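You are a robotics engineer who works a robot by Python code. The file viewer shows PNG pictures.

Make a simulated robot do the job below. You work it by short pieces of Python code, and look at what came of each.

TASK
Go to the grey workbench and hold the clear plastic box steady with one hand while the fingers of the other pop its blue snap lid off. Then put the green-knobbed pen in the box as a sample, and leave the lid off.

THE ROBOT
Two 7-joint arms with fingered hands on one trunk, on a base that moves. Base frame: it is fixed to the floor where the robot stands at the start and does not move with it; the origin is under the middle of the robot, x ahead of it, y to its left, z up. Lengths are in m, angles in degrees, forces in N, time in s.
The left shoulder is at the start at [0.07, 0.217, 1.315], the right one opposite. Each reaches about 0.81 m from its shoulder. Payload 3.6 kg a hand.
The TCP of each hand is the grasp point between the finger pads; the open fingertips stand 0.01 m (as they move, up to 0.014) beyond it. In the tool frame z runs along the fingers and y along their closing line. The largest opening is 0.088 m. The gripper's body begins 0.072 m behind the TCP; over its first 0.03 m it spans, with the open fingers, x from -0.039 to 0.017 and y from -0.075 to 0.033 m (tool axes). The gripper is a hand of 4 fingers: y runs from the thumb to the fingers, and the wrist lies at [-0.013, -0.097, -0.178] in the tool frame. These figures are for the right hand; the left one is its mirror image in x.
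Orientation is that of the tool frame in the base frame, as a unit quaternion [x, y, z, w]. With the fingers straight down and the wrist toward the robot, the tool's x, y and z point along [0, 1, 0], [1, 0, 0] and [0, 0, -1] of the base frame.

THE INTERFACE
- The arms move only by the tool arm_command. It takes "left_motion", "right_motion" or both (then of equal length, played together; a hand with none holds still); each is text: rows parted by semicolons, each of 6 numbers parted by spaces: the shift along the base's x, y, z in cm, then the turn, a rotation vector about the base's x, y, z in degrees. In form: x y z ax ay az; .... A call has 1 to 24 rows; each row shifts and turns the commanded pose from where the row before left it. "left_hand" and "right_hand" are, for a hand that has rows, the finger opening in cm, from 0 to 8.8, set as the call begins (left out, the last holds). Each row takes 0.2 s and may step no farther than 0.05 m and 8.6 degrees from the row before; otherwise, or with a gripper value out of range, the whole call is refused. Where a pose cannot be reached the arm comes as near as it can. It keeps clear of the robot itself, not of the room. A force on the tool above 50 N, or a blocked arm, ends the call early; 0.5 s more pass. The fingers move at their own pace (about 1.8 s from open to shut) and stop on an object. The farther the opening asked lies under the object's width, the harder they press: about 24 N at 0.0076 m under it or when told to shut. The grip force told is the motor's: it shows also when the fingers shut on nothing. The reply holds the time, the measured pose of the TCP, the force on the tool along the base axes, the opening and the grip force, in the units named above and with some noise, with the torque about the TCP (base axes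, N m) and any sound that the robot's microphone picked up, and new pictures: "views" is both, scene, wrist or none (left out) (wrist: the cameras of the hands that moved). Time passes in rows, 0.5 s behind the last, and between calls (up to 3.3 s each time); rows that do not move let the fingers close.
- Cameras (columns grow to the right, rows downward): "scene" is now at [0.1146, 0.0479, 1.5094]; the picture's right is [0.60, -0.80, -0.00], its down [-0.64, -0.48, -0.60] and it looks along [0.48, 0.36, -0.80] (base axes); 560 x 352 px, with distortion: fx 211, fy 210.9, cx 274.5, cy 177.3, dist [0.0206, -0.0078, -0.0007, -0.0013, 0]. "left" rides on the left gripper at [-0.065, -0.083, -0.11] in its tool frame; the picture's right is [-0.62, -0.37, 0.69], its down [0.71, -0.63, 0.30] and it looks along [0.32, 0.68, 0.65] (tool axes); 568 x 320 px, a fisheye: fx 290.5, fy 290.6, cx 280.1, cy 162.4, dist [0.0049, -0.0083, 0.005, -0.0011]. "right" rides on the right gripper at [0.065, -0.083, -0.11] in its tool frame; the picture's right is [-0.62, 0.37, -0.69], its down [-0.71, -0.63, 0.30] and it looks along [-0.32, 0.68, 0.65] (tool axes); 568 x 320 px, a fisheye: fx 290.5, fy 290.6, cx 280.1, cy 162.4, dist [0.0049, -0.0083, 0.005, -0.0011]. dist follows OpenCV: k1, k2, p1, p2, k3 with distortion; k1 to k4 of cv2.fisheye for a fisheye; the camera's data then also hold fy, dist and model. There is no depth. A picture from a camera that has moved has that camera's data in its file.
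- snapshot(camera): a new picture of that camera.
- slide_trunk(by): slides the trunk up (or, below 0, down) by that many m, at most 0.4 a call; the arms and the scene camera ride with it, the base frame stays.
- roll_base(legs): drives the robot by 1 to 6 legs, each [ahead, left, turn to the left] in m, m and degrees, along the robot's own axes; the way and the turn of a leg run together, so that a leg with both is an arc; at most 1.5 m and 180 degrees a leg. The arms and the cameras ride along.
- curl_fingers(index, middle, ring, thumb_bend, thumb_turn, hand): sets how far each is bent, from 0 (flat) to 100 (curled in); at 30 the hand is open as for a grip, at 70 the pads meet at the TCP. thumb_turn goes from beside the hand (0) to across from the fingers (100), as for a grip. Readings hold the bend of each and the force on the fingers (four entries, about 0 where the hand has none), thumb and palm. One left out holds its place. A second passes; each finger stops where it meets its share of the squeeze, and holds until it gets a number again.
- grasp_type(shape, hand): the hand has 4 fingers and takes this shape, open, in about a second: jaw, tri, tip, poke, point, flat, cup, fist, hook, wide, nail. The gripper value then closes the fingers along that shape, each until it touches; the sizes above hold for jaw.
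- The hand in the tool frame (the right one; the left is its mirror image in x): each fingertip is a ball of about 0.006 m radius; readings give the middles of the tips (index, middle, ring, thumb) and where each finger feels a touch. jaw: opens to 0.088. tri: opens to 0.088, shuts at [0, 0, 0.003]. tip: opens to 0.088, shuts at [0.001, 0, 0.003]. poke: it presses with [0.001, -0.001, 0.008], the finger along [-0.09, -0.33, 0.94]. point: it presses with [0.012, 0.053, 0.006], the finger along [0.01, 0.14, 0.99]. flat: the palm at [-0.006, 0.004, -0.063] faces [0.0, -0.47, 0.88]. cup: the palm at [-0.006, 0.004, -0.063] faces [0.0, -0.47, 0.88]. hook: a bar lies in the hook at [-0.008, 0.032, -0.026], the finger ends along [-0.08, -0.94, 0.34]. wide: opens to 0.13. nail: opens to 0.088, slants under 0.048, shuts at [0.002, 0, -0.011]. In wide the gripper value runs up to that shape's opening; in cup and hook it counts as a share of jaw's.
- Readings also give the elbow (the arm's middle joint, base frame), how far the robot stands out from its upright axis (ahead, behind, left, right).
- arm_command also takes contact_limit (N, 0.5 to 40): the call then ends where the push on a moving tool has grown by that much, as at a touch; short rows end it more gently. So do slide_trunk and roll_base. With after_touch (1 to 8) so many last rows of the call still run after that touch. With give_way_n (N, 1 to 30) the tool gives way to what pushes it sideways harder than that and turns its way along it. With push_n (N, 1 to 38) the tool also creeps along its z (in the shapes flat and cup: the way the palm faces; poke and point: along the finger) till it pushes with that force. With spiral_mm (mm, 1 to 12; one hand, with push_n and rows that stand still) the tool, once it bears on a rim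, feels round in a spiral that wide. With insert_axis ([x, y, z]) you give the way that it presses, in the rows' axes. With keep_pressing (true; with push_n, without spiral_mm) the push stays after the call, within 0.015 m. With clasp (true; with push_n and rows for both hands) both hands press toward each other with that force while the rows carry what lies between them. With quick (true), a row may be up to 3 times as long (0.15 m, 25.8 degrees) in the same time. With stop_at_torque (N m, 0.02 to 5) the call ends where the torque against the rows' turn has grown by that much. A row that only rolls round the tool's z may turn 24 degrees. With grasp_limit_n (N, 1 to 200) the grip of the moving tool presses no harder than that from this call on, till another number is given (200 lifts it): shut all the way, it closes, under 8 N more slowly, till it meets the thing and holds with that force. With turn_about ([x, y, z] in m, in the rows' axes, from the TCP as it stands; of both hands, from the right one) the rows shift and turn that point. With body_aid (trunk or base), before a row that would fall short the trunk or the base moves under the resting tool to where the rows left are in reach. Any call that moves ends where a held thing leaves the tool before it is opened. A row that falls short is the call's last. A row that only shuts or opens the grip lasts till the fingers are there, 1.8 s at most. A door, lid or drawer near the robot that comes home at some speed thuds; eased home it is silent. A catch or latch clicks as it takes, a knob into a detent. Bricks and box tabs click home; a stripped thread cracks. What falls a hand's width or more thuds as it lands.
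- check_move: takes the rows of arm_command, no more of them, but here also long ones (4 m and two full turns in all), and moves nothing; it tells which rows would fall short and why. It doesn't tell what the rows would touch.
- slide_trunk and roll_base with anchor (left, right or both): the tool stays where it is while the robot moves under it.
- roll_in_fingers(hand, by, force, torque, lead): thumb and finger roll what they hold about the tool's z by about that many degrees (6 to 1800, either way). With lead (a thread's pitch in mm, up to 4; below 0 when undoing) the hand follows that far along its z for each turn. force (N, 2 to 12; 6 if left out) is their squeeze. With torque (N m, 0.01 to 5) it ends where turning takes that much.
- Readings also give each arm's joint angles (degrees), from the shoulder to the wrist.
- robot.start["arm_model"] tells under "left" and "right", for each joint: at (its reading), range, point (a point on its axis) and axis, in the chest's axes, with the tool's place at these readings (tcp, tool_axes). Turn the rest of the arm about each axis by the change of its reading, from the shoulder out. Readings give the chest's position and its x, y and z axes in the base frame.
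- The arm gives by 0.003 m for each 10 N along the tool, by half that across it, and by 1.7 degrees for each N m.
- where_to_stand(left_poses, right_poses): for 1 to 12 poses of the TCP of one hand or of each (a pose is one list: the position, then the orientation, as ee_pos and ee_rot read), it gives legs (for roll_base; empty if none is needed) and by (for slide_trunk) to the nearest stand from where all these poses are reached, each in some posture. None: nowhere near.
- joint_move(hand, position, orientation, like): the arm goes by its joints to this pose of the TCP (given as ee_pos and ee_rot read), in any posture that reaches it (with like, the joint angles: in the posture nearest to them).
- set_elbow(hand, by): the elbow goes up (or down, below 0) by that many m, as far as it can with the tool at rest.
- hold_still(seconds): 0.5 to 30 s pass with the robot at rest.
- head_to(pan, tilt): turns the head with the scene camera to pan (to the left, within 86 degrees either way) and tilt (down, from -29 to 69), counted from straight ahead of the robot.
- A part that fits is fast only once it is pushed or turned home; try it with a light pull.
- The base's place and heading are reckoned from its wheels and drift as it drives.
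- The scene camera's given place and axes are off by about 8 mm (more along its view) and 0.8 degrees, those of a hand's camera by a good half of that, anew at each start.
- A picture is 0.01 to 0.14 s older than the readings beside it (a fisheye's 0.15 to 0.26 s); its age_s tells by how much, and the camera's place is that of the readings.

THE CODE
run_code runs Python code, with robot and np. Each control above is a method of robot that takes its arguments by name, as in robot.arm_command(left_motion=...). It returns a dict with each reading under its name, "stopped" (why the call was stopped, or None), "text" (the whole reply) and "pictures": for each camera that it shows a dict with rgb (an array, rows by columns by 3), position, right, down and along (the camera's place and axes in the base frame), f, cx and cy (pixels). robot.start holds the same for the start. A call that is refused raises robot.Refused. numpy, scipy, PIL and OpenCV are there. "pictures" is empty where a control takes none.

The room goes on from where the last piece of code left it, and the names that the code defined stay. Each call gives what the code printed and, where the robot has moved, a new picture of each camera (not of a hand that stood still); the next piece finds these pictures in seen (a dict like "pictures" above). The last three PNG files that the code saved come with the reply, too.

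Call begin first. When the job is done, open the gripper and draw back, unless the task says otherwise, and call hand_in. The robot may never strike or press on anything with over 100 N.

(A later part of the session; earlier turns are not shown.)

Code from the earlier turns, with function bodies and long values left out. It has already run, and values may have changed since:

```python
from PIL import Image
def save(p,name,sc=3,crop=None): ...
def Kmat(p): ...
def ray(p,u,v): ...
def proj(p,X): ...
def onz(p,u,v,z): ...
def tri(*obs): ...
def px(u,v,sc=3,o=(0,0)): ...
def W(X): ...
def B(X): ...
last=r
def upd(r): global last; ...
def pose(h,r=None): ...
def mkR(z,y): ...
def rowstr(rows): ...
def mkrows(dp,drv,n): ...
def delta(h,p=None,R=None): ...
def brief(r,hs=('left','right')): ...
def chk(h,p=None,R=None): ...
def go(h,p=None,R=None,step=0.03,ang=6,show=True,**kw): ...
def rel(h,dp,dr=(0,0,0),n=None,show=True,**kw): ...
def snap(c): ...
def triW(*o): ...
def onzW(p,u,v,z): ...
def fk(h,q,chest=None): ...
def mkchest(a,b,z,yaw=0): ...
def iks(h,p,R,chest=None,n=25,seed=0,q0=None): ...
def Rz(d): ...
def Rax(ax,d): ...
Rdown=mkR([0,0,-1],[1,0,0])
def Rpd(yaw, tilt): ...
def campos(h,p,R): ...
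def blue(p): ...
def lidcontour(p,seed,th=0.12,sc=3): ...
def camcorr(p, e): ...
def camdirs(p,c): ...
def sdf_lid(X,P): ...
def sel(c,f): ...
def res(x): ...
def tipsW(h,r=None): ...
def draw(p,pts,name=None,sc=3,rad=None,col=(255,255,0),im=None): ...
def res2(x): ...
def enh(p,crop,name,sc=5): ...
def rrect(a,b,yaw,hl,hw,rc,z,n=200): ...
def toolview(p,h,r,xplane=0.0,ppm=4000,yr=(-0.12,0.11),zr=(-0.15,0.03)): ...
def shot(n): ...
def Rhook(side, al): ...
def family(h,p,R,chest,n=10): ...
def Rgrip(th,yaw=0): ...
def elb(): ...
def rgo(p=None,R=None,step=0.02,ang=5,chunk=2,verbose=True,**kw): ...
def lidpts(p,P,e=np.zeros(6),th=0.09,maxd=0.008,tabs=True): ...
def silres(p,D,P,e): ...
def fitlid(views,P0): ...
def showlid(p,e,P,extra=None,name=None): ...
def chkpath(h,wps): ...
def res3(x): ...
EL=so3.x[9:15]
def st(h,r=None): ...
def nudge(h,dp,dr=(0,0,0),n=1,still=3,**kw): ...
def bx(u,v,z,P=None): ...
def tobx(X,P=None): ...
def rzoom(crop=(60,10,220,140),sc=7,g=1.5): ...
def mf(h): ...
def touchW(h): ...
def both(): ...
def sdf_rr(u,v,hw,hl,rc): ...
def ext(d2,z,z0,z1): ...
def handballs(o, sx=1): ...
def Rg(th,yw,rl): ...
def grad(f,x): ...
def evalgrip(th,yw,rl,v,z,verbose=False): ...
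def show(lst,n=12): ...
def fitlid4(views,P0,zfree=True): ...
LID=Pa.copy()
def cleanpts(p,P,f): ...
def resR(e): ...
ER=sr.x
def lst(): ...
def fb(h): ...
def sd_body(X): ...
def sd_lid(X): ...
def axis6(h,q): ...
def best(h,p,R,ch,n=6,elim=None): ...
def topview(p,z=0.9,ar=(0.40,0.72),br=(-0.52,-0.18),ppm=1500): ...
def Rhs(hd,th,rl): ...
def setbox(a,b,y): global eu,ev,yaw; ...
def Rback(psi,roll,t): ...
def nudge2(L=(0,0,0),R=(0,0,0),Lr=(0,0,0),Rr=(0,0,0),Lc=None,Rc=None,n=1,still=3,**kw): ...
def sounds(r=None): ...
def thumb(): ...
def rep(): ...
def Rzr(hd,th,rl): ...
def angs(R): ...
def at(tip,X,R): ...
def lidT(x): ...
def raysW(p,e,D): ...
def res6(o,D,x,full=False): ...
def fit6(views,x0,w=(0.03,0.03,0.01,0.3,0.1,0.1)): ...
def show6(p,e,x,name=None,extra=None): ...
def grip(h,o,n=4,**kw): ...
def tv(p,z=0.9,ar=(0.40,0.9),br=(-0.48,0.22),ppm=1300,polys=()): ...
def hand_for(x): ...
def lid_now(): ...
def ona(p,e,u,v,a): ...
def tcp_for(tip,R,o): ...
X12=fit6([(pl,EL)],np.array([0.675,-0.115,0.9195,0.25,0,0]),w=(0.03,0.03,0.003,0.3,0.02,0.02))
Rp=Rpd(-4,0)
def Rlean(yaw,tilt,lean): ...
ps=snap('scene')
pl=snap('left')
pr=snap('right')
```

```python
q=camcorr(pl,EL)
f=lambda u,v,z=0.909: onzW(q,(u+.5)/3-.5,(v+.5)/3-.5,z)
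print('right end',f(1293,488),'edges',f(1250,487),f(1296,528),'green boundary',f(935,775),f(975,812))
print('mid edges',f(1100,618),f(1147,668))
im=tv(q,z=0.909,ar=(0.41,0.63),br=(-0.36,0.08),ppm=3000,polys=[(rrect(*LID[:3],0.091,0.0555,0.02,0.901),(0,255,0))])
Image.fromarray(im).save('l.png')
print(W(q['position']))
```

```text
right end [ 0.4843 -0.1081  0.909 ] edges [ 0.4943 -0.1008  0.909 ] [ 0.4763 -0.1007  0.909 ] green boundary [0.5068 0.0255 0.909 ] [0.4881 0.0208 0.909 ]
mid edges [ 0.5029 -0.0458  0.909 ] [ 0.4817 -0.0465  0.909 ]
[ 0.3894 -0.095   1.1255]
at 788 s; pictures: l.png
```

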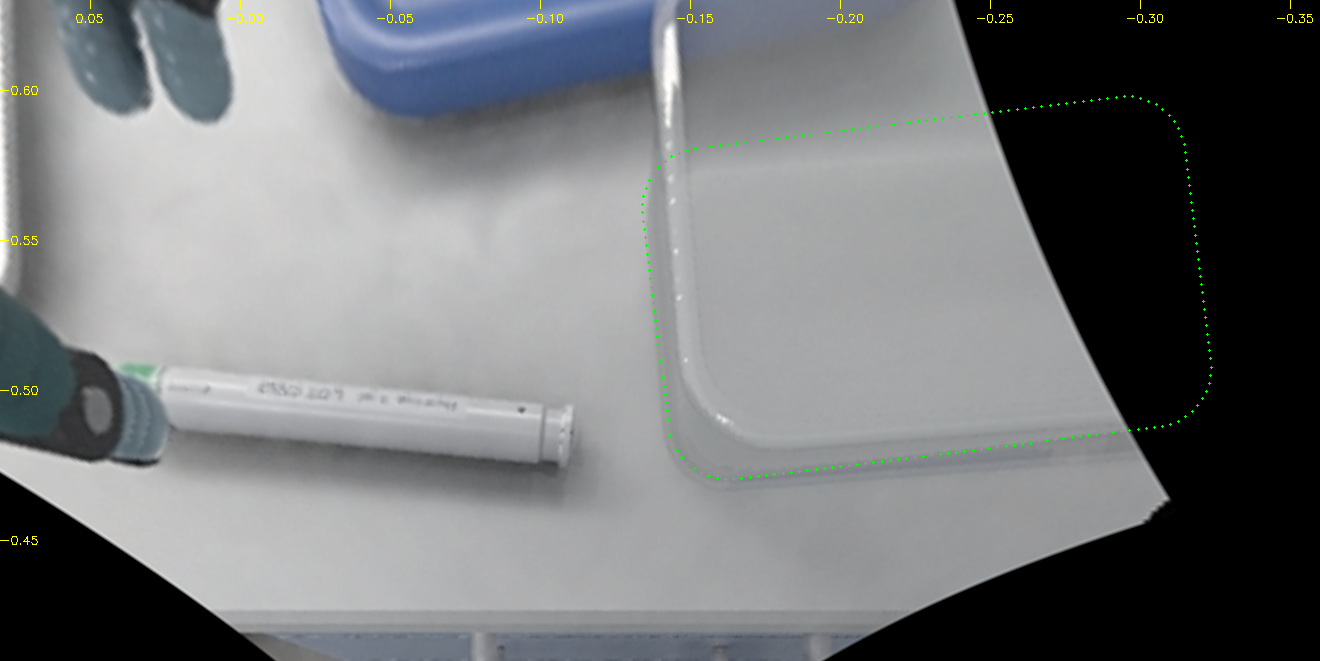

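```python
Rg=Rlean(-5.5,0,16); Rpl=Rlean(7,0,16)
pc=np.array([0.4917,-0.035,0.909])
chkpath('left',[(pc+[0,0,0.05],Rg),(pc+[0,0,0.005],Rg),(pc+[0,0,0.09],Rg),([0.534,-0.229,1.0],Rpl),([0.534,-0.229,0.915],Rpl)])
r=go('left',pc+[0,0,0.04],Rg,step=0.01,ang=3,left_hand=3.4)
print(np.array(last['left_fingertips'])); print(tipsW('left').round(4))
ps=snap('scene'); pl=snap('left')
q=camcorr(pl,EL)
im=tv(q,z=0.909,ar=(0.41,0.63),br=(-0.25,0.08),ppm=3000,polys=[(np.linspace([0.4845,-0.110,0],[0.499,0.040,0],30),(255,0,0))])
Image.fromarray(im).save('r.png'); save(pl,'l.png',2)
```

```text
every row is in reach
left fingertips at the last pose, as now bent (base frame): [[0.6, 0.108, 0.913], [0.592, 0.118, 0.909], [0.548, 0.117, 0.952], [0.552, 0.076, 0.911]]
left p [ 0.4915 -0.0338  0.9481] z [-0.03 -0.28 -0.96] y [ 1.   -0.09 -0.  ] F [-0.4  0.5 -0.5] open 0.0336 grip 0.1 ff [0.0, 0.0, 0.1, 0.0, 0.0, 0.1]
    q [85.4, 37.6, -115.2, 119.5, -151.3, 66.4, -57.8] elb [0.449 0.328 1.247] bend [55.0, 55.0, 95.0, 55.0, 100.0]
   > left joints allow a turn about the tool's z of: [120.0, -290.0]
   > stops so far: 1
[[-0.0061  0.0238  0.003 ]
 [ 0.0055  0.0232  0.0027]
 [ 0.021  -0.0056 -0.0461]
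 [ 0.     -0.023   0.003 ]]
[[ 0.5146 -0.0426  0.9469]
 [ 0.515  -0.0314  0.9439]
 [ 0.489  -0.0005  0.9866]
 [ 0.4686 -0.0326  0.9453]]
at 790 s; pictures: scene, left, r.png, l.png
```

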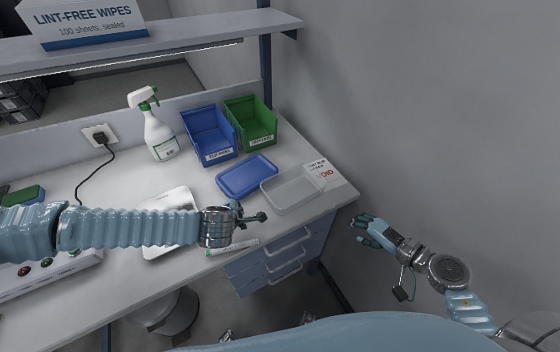

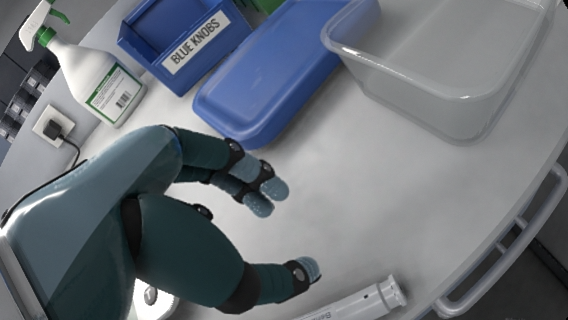

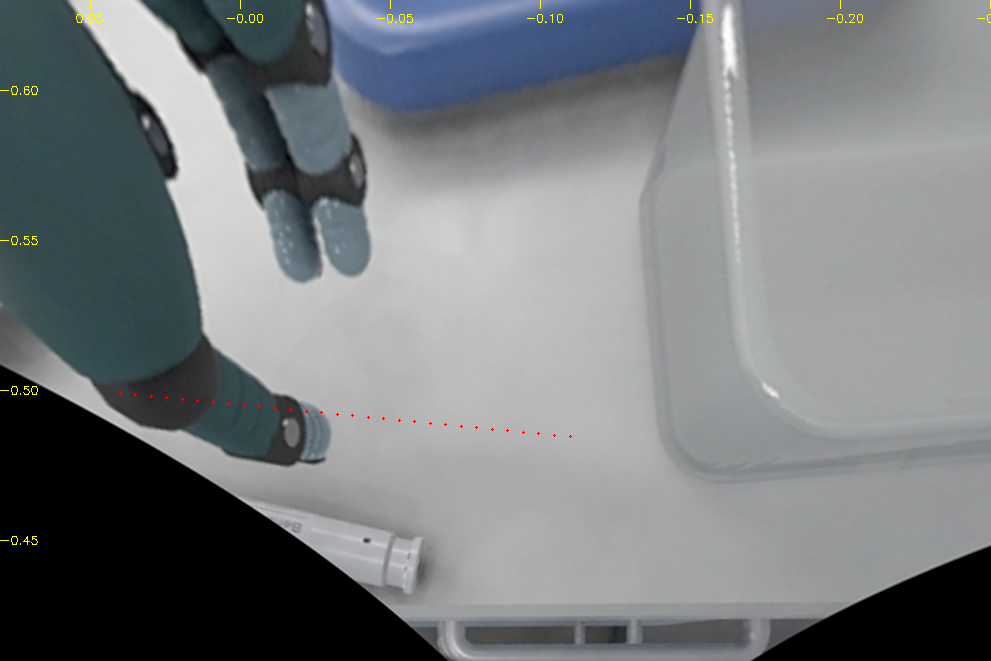

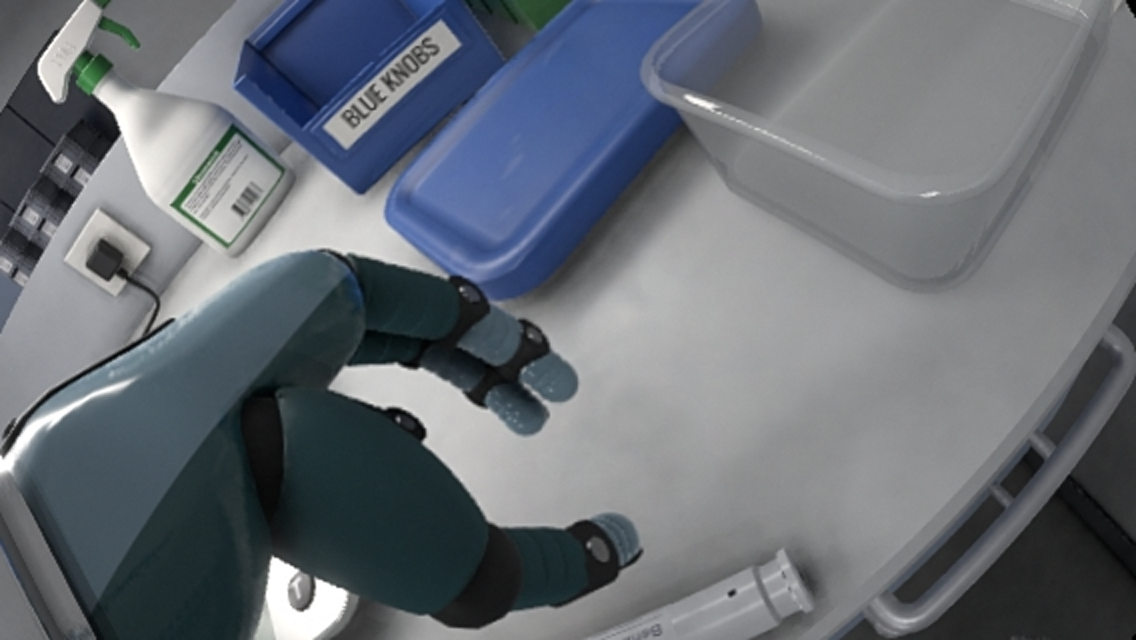

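```python
pl1=pl; ps1=ps
ps=snap('scene'); pl=snap('left'); pr=snap('right')
print(last['text'][-900:])
q=camcorr(pl,EL)
save(np.vstack([pl1['rgb'][200:],pl['rgb'][200:]]),'l.png',2)
Image.fromarray(tv(ps,z=0.909,ar=(0.38,0.63),br=(-0.25,0.2),ppm=2400)).save('s.png'); save(pr,'r.png',2)
```

```text
s: [0.4189, -0.0817, 0.9509]
right_ee_rot: [0.385, 0.873, 0.275, 0.123]
right_wrist_force: [0.3, 0.6, -0.1]
right_ft_torque: [0.0, -0.04, 0.0]
right_opening: 0.0236
right_grip_force: 0.0
right_shape: jaw
right_bend: [58.0, 58.0, 59.0, 60.0, 100.0]
right_finger forces: [0.1, 0.0, 0.1, 0.1, 0.0, 0.0]
right_fingertips: [[0.0052, 0.0191, 0.0043], [-0.0086, 0.0191, 0.0029], [-0.0234, 0.0191, 0.0006], [-0.0001, -0.0205, 0.0031]]
right_joint angles: [-45.4, 12.6, 26.2, 129.1, -89.7, 42.1, 109.7]
right_elbow: [-0.0309, -0.2187, 1.0713]
left joints allow a turn about the tool's z of: [120.0, -290.0]
trunk travel left (down, up): [-0.768, 0.172]
robot x, y, heading: [-0.0034, 0.0921, 14.8]
stands out: [0.509, 0.326, 0.437, 0.426]
chest position: [-0.0032, 0.0894, 1.2756]
chest axes: [[0.9681, 0.2506, 0.0], [-0.2506, 0.9681, -0.0001], [0.0, 0.0001, 1.0]]
head pan, tilt: [-9.9, 47.9]
stops so far: 1
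at 790 s; pictures: l.png, s.png, r.png
```

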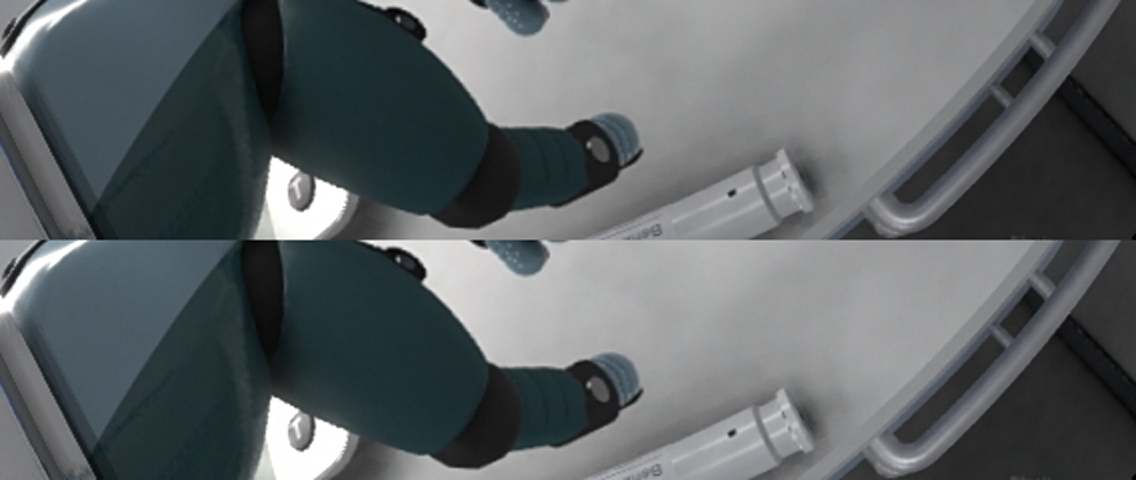

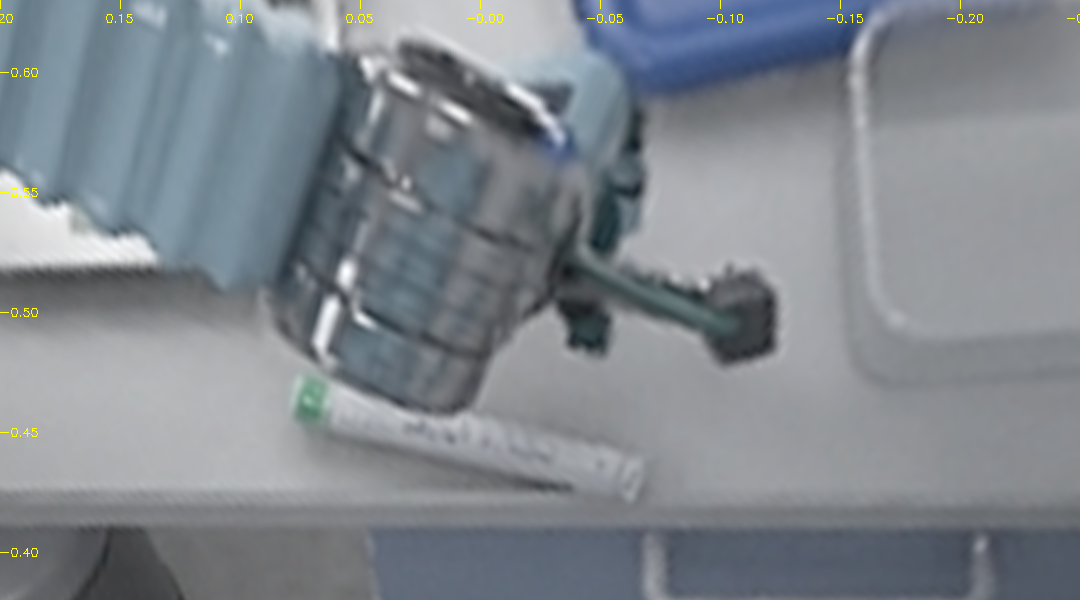

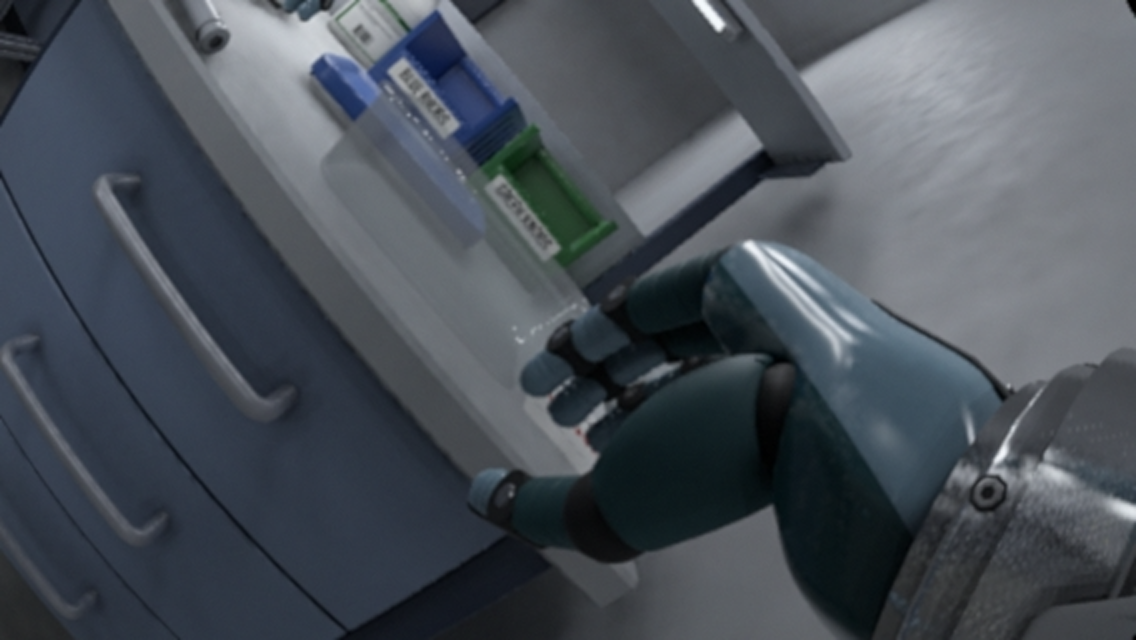

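```python
Rg=Rlean(-14,0,16)
r=go('left',[0.450,0.012,0.965],Rg,step=0.008,ang=2,left_hand=4.0)
ps=snap('scene'); pl=snap('left')
q=camcorr(pl,EL)
im=tv(q,z=0.909,ar=(0.39,0.56),br=(-0.12,0.14),ppm=4000,polys=[(np.linspace([0.441,-0.060,0],[0.477,0.085,0],30),(255,0,0))])
Image.fromarray(im).save('r.png'); save(pl,'l.png',3); Image.fromarray(tv(ps,z=0.909,ar=(0.38,0.63),br=(-0.25,0.2),ppm=2400)).save('s.png')
```

```text
left p [0.4525 0.0104 0.9671] z [-0.06 -0.27 -0.96] y [ 0.97 -0.24  0.  ] F [-0.3 -0.6  0.5] open 0.0388 grip 0.1 ff [0.1, 0.1, 0.1, 0.0, 0.0, 0.1]
    q [88.9, 50.4, -119.5, 133.7, -156.1, 62.6, -64.1] elb [0.429 0.385 1.257] bend [52.0, 52.0, 95.0, 53.0, 100.0]
   > left joints allow a turn about the tool's z of: [80.0, -290.0]
   > stops so far: 1
at 792 s; pictures: scene, left, r.png, l.png, s.png
```

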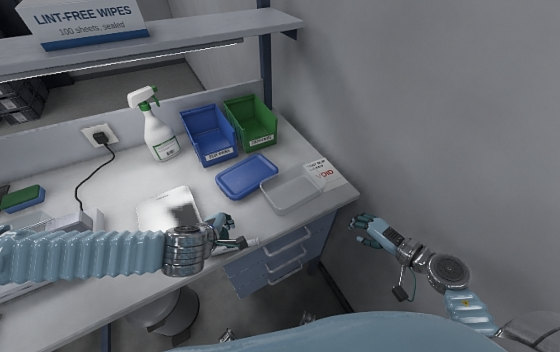

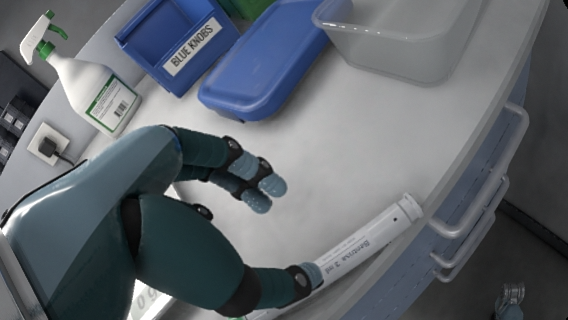

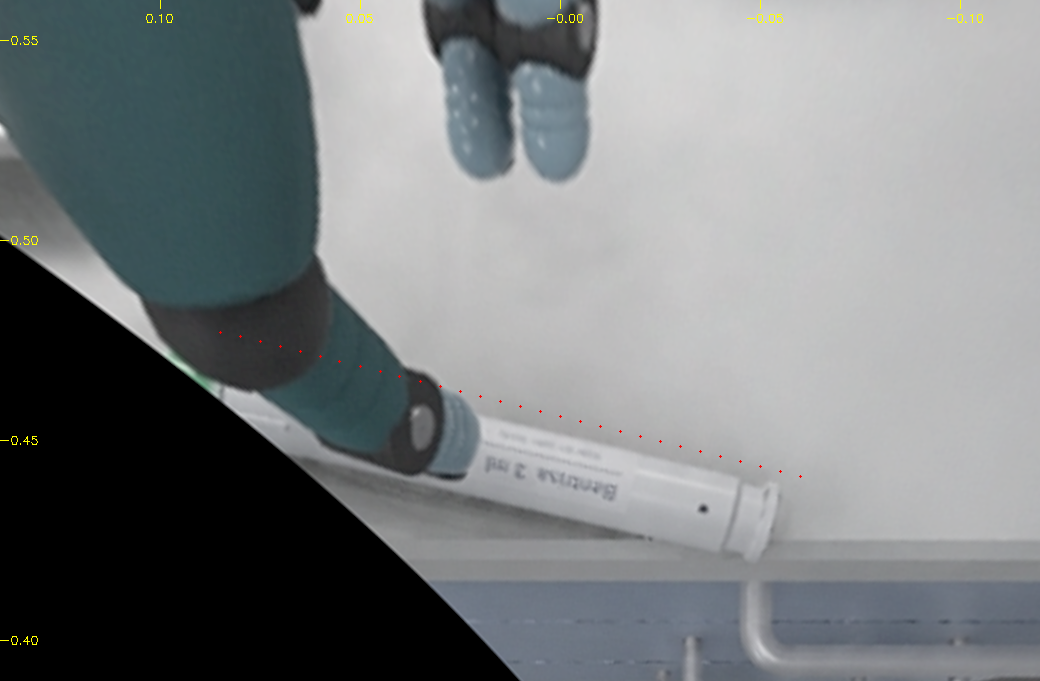

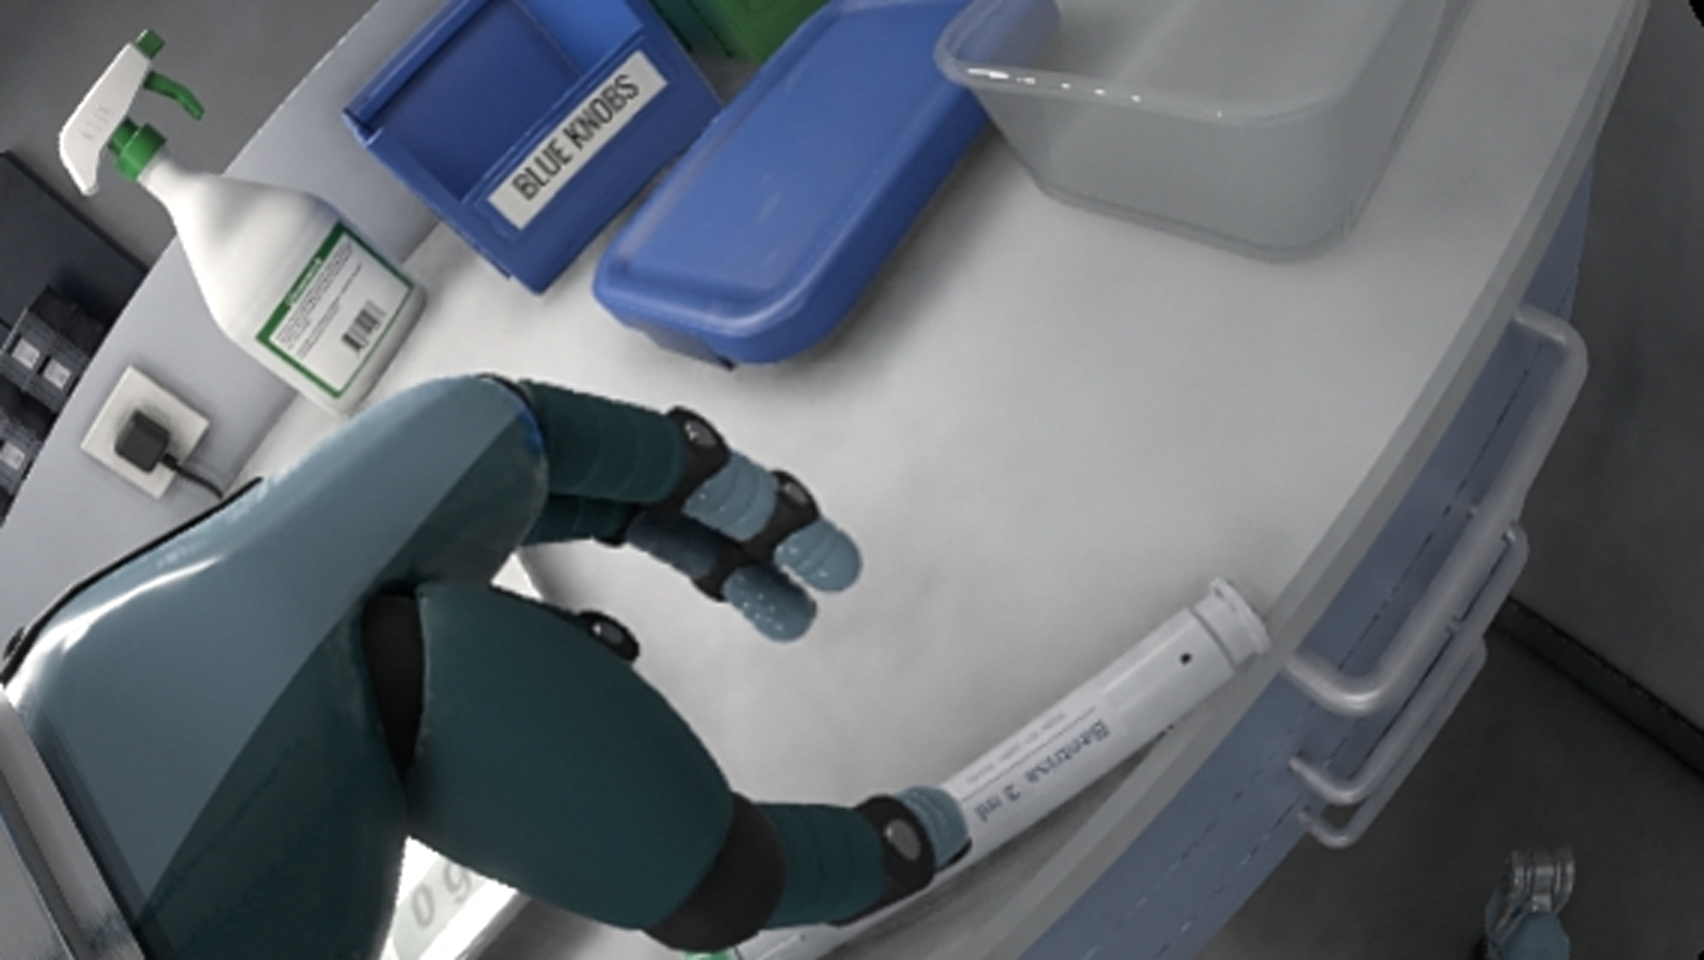

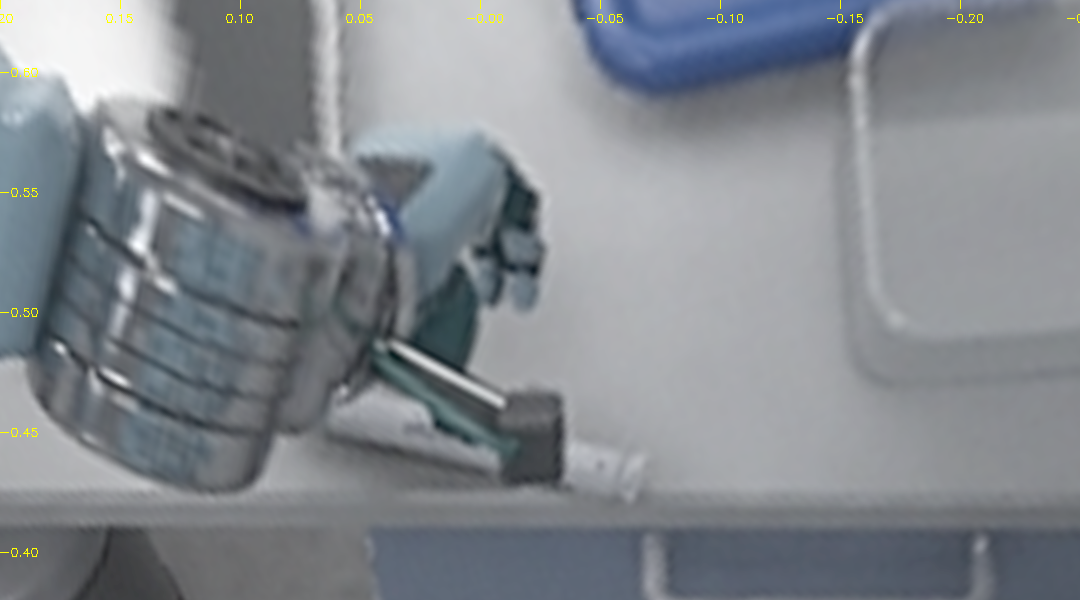

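```python
Rg=Rlean(-13.2,0,16); pc=np.array([0.4466,0.0205,0.909])
chkpath('left',[(pc+[0,0,0.025],Rg),(pc+[0,0,0.002],Rg),(pc+[0,0,0.09],Rg),([0.534,-0.229,1.0],Rpl),([0.534,-0.229,0.915],Rpl)])
r=go('left',pc+[0,0,0.025],Rg,step=0.005,ang=2)
r=nudge('left',[0,0,0],n=1,still=2)
print(tipsW('left').round(4))
pl=snap('left'); q=camcorr(pl,EL)
d=np.array([0.228,0.974,0])
im=tv(q,z=0.909,ar=(0.39,0.56),br=(-0.12,0.14),ppm=4000,polys=[(np.linspace(pc-0.075*d,pc+0.075*d,31),(255,0,0))])
Image.fromarray(im).save('r.png'); save(pl,'l.png',2)
```

```text
every row is in reach
left fingertips at the last pose, as now bent (base frame): [[0.597, 0.106, 0.912], [0.588, 0.116, 0.908], [0.547, 0.117, 0.951], [0.552, 0.078, 0.91]]
left p [0.4462 0.0206 0.9324] z [-0.06 -0.27 -0.96] y [ 0.97 -0.23  0.  ] F [-0.   0.1 -1. ] open 0.0388 grip 0.2 ff [0.0, 0.1, 0.0, 0.1, 0.0, 0.0]
    q [85.8, 49.6, -123.8, 131.7, -163.3, 61.2, -59.6] elb [0.429 0.384 1.246] bend [52.0, 52.0, 95.0, 53.0, 100.0]
   > left joints allow a turn about the tool's z of: [0.0, -300.0]
   > stops so far: 1
left [0.4462 0.0205 0.9324] F [ 0.5 -0.9 -0.2] ff [0.0, 0.1, 0.0, 0.0, 0.1, 0.0] bend [52.0, 52.0, 95.0, 53.0, 100.0] [] 
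[[0.4698 0.007  0.9318]
 [0.4735 0.0201 0.9272]
 [0.4483 0.0539 0.9709]
 [0.4201 0.0255 0.9302]]
at 795 s; pictures: scene, left, r.png, l.png
```

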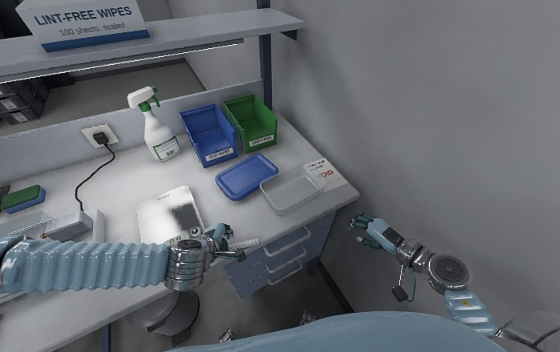

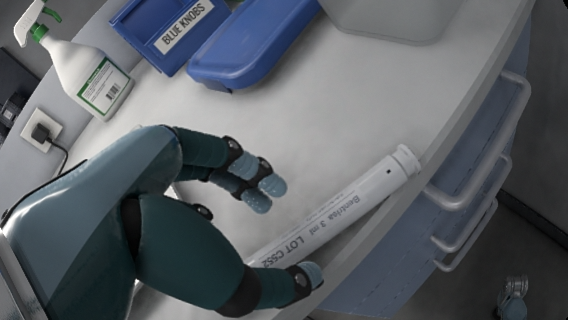

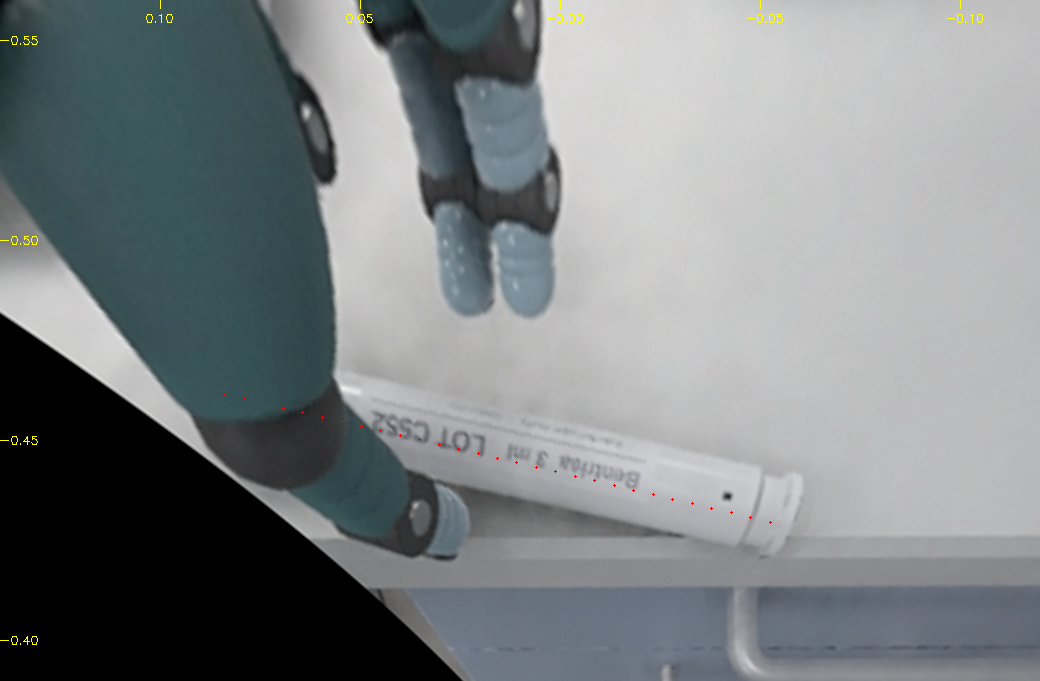

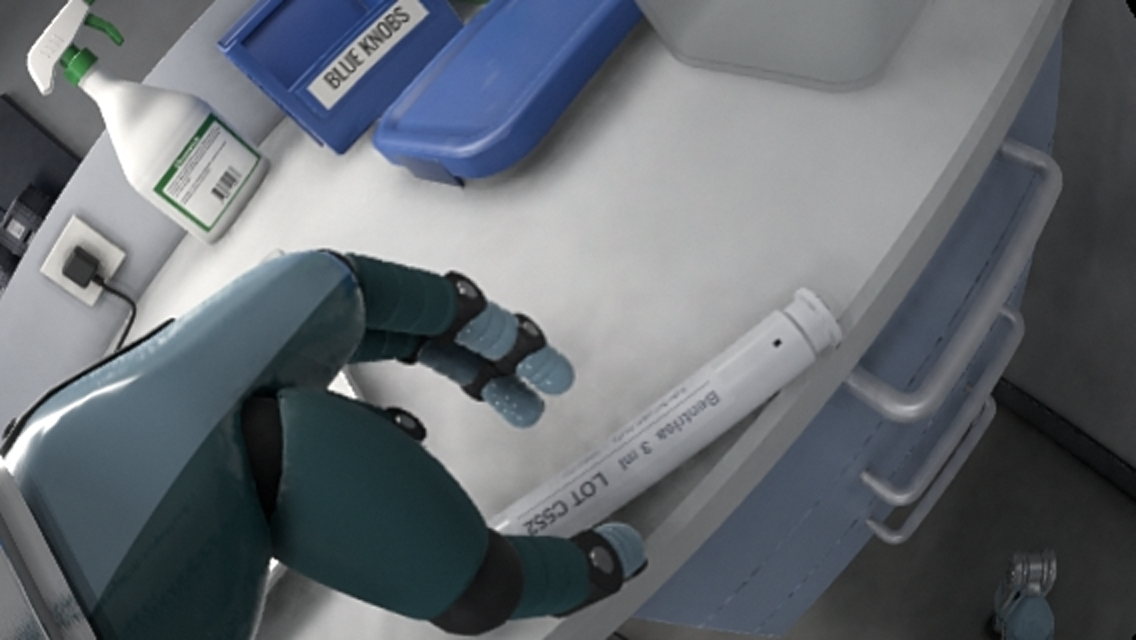

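```python
pc=np.array([0.4483,0.0152,0.909])
p,R=pose('left')
r=nudge('left',[pc[0]-p[0],pc[1]-p[1],-0.004],n=3,still=1)
p,R=pose('left')
r=nudge('left',[pc[0]-p[0],pc[1]-p[1],0.9120-p[2]],n=8,still=2,contact_limit=3)
print(tipsW('left').round(4)); brief(last,('left',))
pl0=snap('left')
if not r['stopped'] and abs(pose('left')[0][2]-0.912)<0.002:
    grip('left',0,n=8,grasp_limit_n=8); print(tipsW('left').round(4)); brief(last,('left',))
pl=snap('left'); save(np.vstack([pl0['rgb'],pl['rgb']]),'l.png',2)
```

```text
left [0.4472 0.015  0.9299] F [ 0.7  0.5 -0.2] ff [0.0, 0.1, 0.0, 0.0, 0.0, 0.1] bend [52.0, 52.0, 95.0, 53.0, 100.0] [] 
left [0.4492 0.0146 0.9125] F [ 0.6 -0.2  0.9] ff [0.0, 1.6, 0.1, 0.0, 0.0, 0.0] bend [52.0, 52.0, 95.0, 53.0, 100.0] [] 
[[0.4728 0.0012 0.9116]
 [0.4765 0.0143 0.9072]
 [0.4514 0.0476 0.9513]
 [0.4231 0.0196 0.9104]]
left p [0.4492 0.0146 0.9125] z [-0.06 -0.26 -0.96] y [ 0.97 -0.23 -0.  ] F [ 0.6 -0.2  0.9] open 0.039 grip 0.2 ff [0.0, 1.6, 0.1, 0.0, 0.0, 0.0]
    q [106.3, 28.0, -146.8, 127.9, -163.4, 54.2, -32.7] elb [0.451 0.292 1.321] bend [52.0, 52.0, 95.0, 53.0, 100.0]
   > left_touch: [-, [0.0109, 0.0253, 0.0099], -, -]
   > left joints allow a turn about the tool's z of: [0.0, -300.0]
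   > stops so far: 1
left open 0.0127 grip 8.0 ff [5.5, 2.5, 0.0, 0.1, 8.0, 0.0] F [0.2 0.  1.6] []
[[0.4588 0.0041 0.9105]
 [0.4633 0.0177 0.9075]
 [0.4523 0.0502 0.959 ]
 [0.4352 0.0186 0.9097]]
left p [0.4493 0.0151 0.9127] z [-0.06 -0.26 -0.96] y [ 0.97 -0.23 -0.  ] F [0.3 0.7 0.8] open 0.0127 grip 8.0 ff [5.5, 2.5, 0.0, 0.1, 8.0, 0.0]
    q [106.3, 28.1, -146.8, 128.0, -163.3, 54.1, -32.7] elb [0.452 0.295 1.323] bend [63.0, 64.0, 100.0, 63.0, 100.0]
   > left_touch: [[-0.009, 0.0084, 0.0036], [0.0069, 0.0089, 0.0031], -, [0.0004, -0.0099, 0.0024]]
   > left joints allow a turn about the tool's z of: [0.0, -300.0]
   > stops so far: 1
at 802 s; pictures: scene, left, l.png
```

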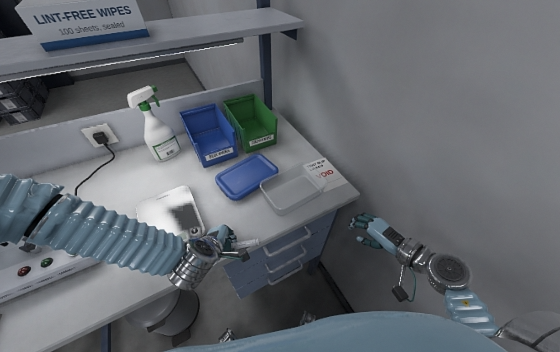

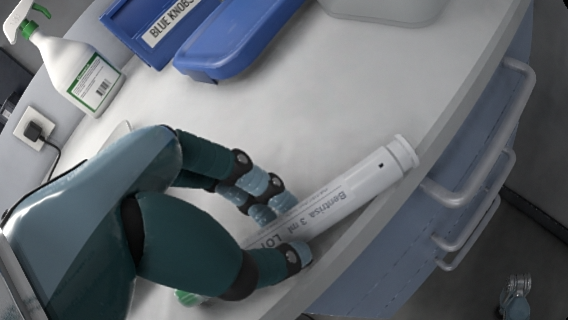

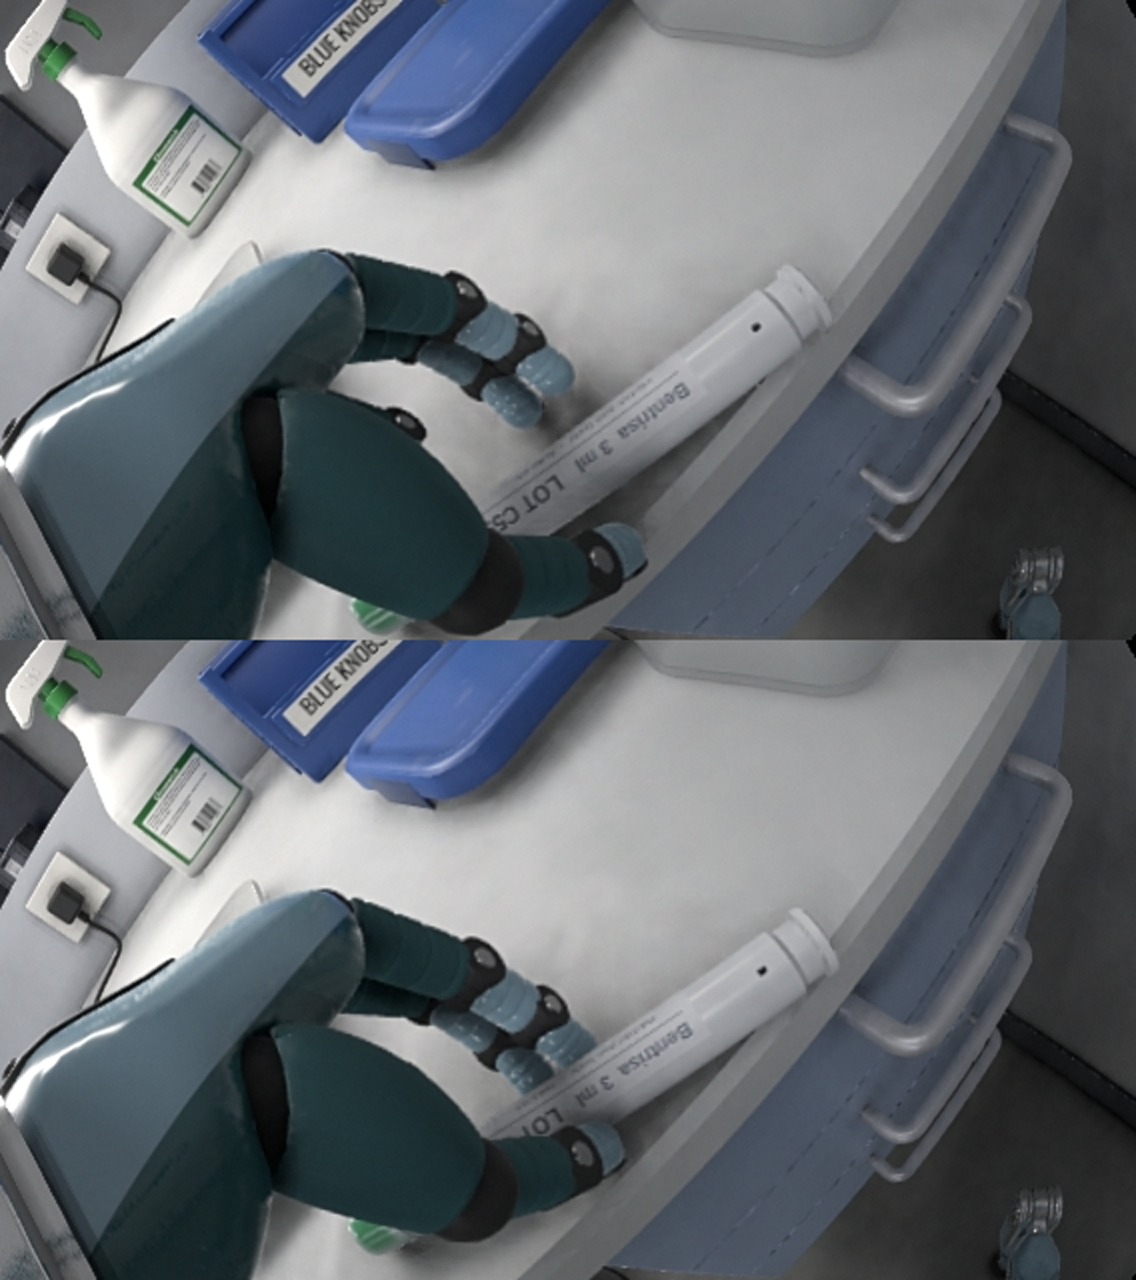

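```python
pl0=pl
r=nudge('left',[0.002,0,0.008],n=3,still=1)
r=nudge('left',[0.04,-0.02,0.01],n=8,still=2); brief(last,('left',))
pl=snap('left'); ps=snap('scene'); save(np.vstack([pl0['rgb'],pl['rgb']]),'l.png',2); save(ps,'s.png',4,(150,140,380,290))
chkpath('left',[([0.50,-0.03,1.0],Rlean(-5,0,16)),([0.534,-0.229,1.0],Rpl),([0.534,-0.229,0.915],Rpl)])
```

```text
left [0.4517 0.0153 0.9183] F [ 0.3 -0.1  0. ] ff [5.4, 2.2, 0.0, 0.0, 7.7, 0.0] bend [65.0, 64.0, 100.0, 63.0, 100.0] [] 
left [ 0.4927 -0.0052  0.929 ] F [ 0.4  0.2 -0.6] ff [5.4, 2.2, 0.0, 0.0, 7.8, 0.1] bend [65.0, 64.0, 100.0, 64.0, 100.0] [] 
left p [ 0.4927 -0.0052  0.929 ] z [-0.06 -0.27 -0.96] y [ 0.97 -0.23  0.  ] F [ 0.4  0.2 -0.6] open 0.0128 grip 8.1 ff [5.4, 2.2, 0.0, 0.0, 7.8, 0.1]
    q [91.8, 41.9, -126.6, 121.4, -156.9, 54.0, -58.2] elb [0.443 0.35  1.267] bend [65.0, 64.0, 100.0, 64.0, 100.0]
   > left_touch: [[-0.0066, 0.0084, 0.004], [0.0074, 0.0095, 0.0034], -, [0.0, -0.01, 0.0031]]
   > left joints allow a turn about the tool's z of: [100.0, -290.0]
   > stops so far: 1
every row is in reach
left fingertips at the last pose, as now bent (base frame): [[0.585, 0.097, 0.913], [0.577, 0.109, 0.909], [0.546, 0.12, 0.961], [0.561, 0.086, 0.911]]
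at 805 s; pictures: scene, left, l.png, s.png
```

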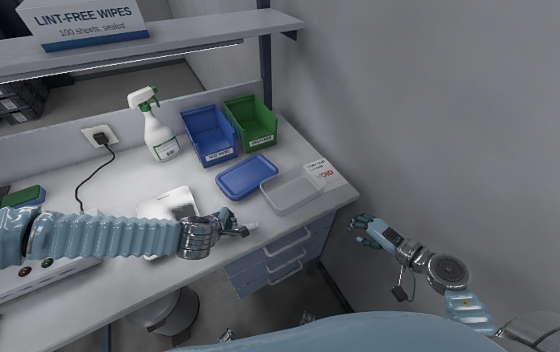

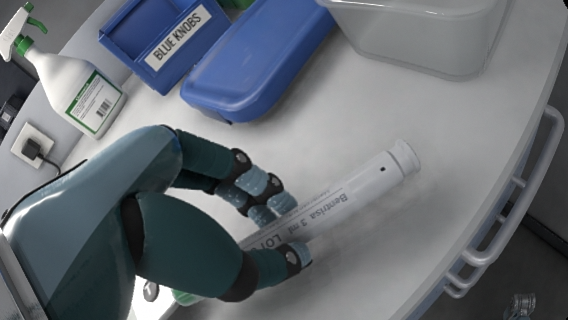

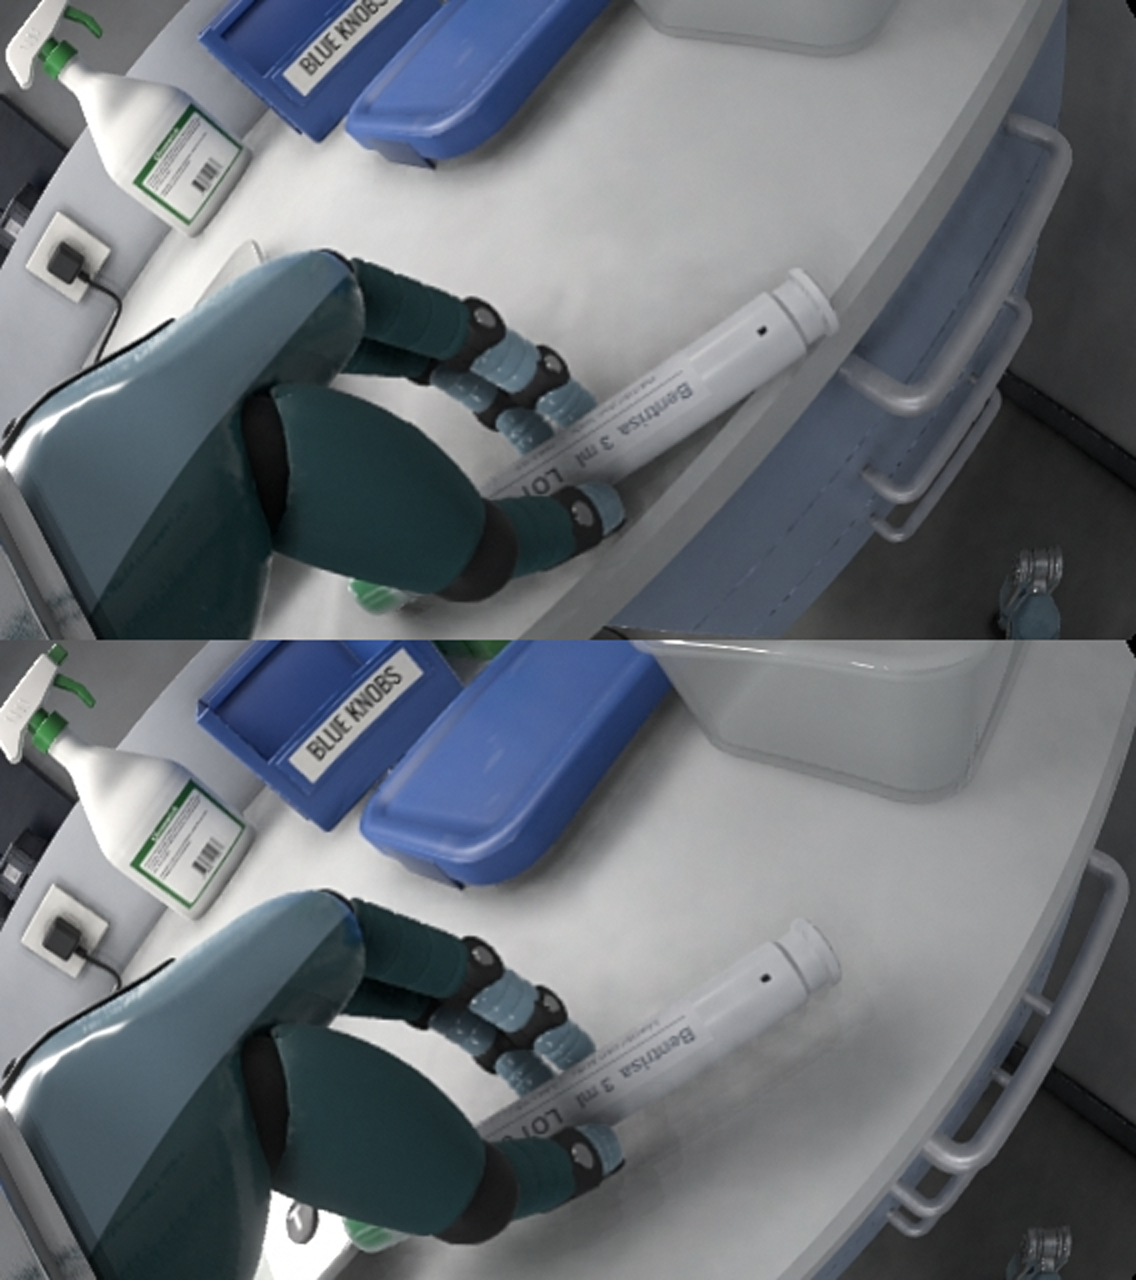

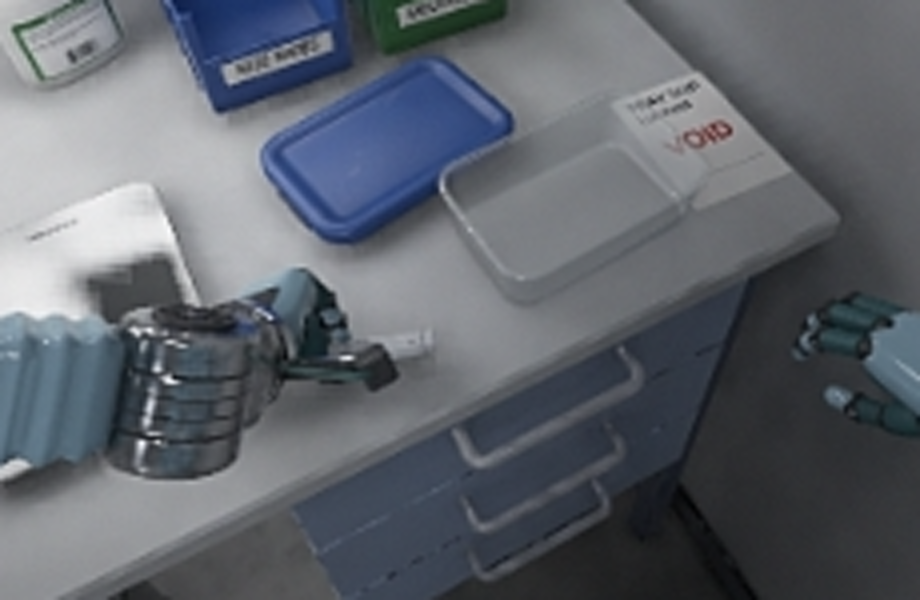

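```python
r=go('left',[0.50,-0.025,1.0],Rlean(-5,0,16),step=0.008,ang=2,show=False)
r=go('left',[0.534,-0.229,0.995],Rpl,step=0.012,ang=2)
r=nudge('left',[0,0,0],n=1,still=2)
pl=snap('left'); ps=snap('scene'); pr=snap('right')
p,R=pose('left')
show6(pl,EL,X12,'l.png',extra=None); save(ps,'s.png',4,(170,100,400,260)); save(pr,'r.png',2)
q=camcorr(pl,EL); f=lambda u,v,z: onzW(q,u,v,z)
print('pen ends', tobx(f(409,153,p[2]-0.003)), tobx(f(180,299,p[2]-0.003)))
```

```text
left p [ 0.5328 -0.2285  0.9936] z [ 0.03 -0.27 -0.96] y [ 0.99  0.12 -0.  ] F [ 0.4 -0.4 -0.7] open 0.0126 grip 7.5 ff [5.2, 2.2, 0.0, 0.0, 7.6, 0.1]
    q [86.8, -3.8, -106.3, 72.4, -129.8, 72.3, -60.5] elb [0.426 0.131 1.25 ] bend [65.0, 63.0, 100.0, 63.0, 100.0]
   > left_touch: [[-0.007, 0.0083, 0.0041], [0.0079, 0.0091, 0.0024], -, [0.0001, -0.0093, 0.0028]]
   > left joints allow a turn about the tool's z of: [130.0, -20.0]
   > stops so far: 1
left [ 0.5327 -0.229   0.9934] F [ 0.3 -0.1 -0.7] ff [5.2, 2.1, 0.0, 0.0, 7.7, 0.1] bend [65.0, 63.0, 100.0, 63.0, 100.0] [] 
pen ends [[-0.0073 -0.0706  0.9904]] [[0.0005 0.0828 0.9904]]
at 813 s; pictures: scene, left, l.png, s.png, r.png
```

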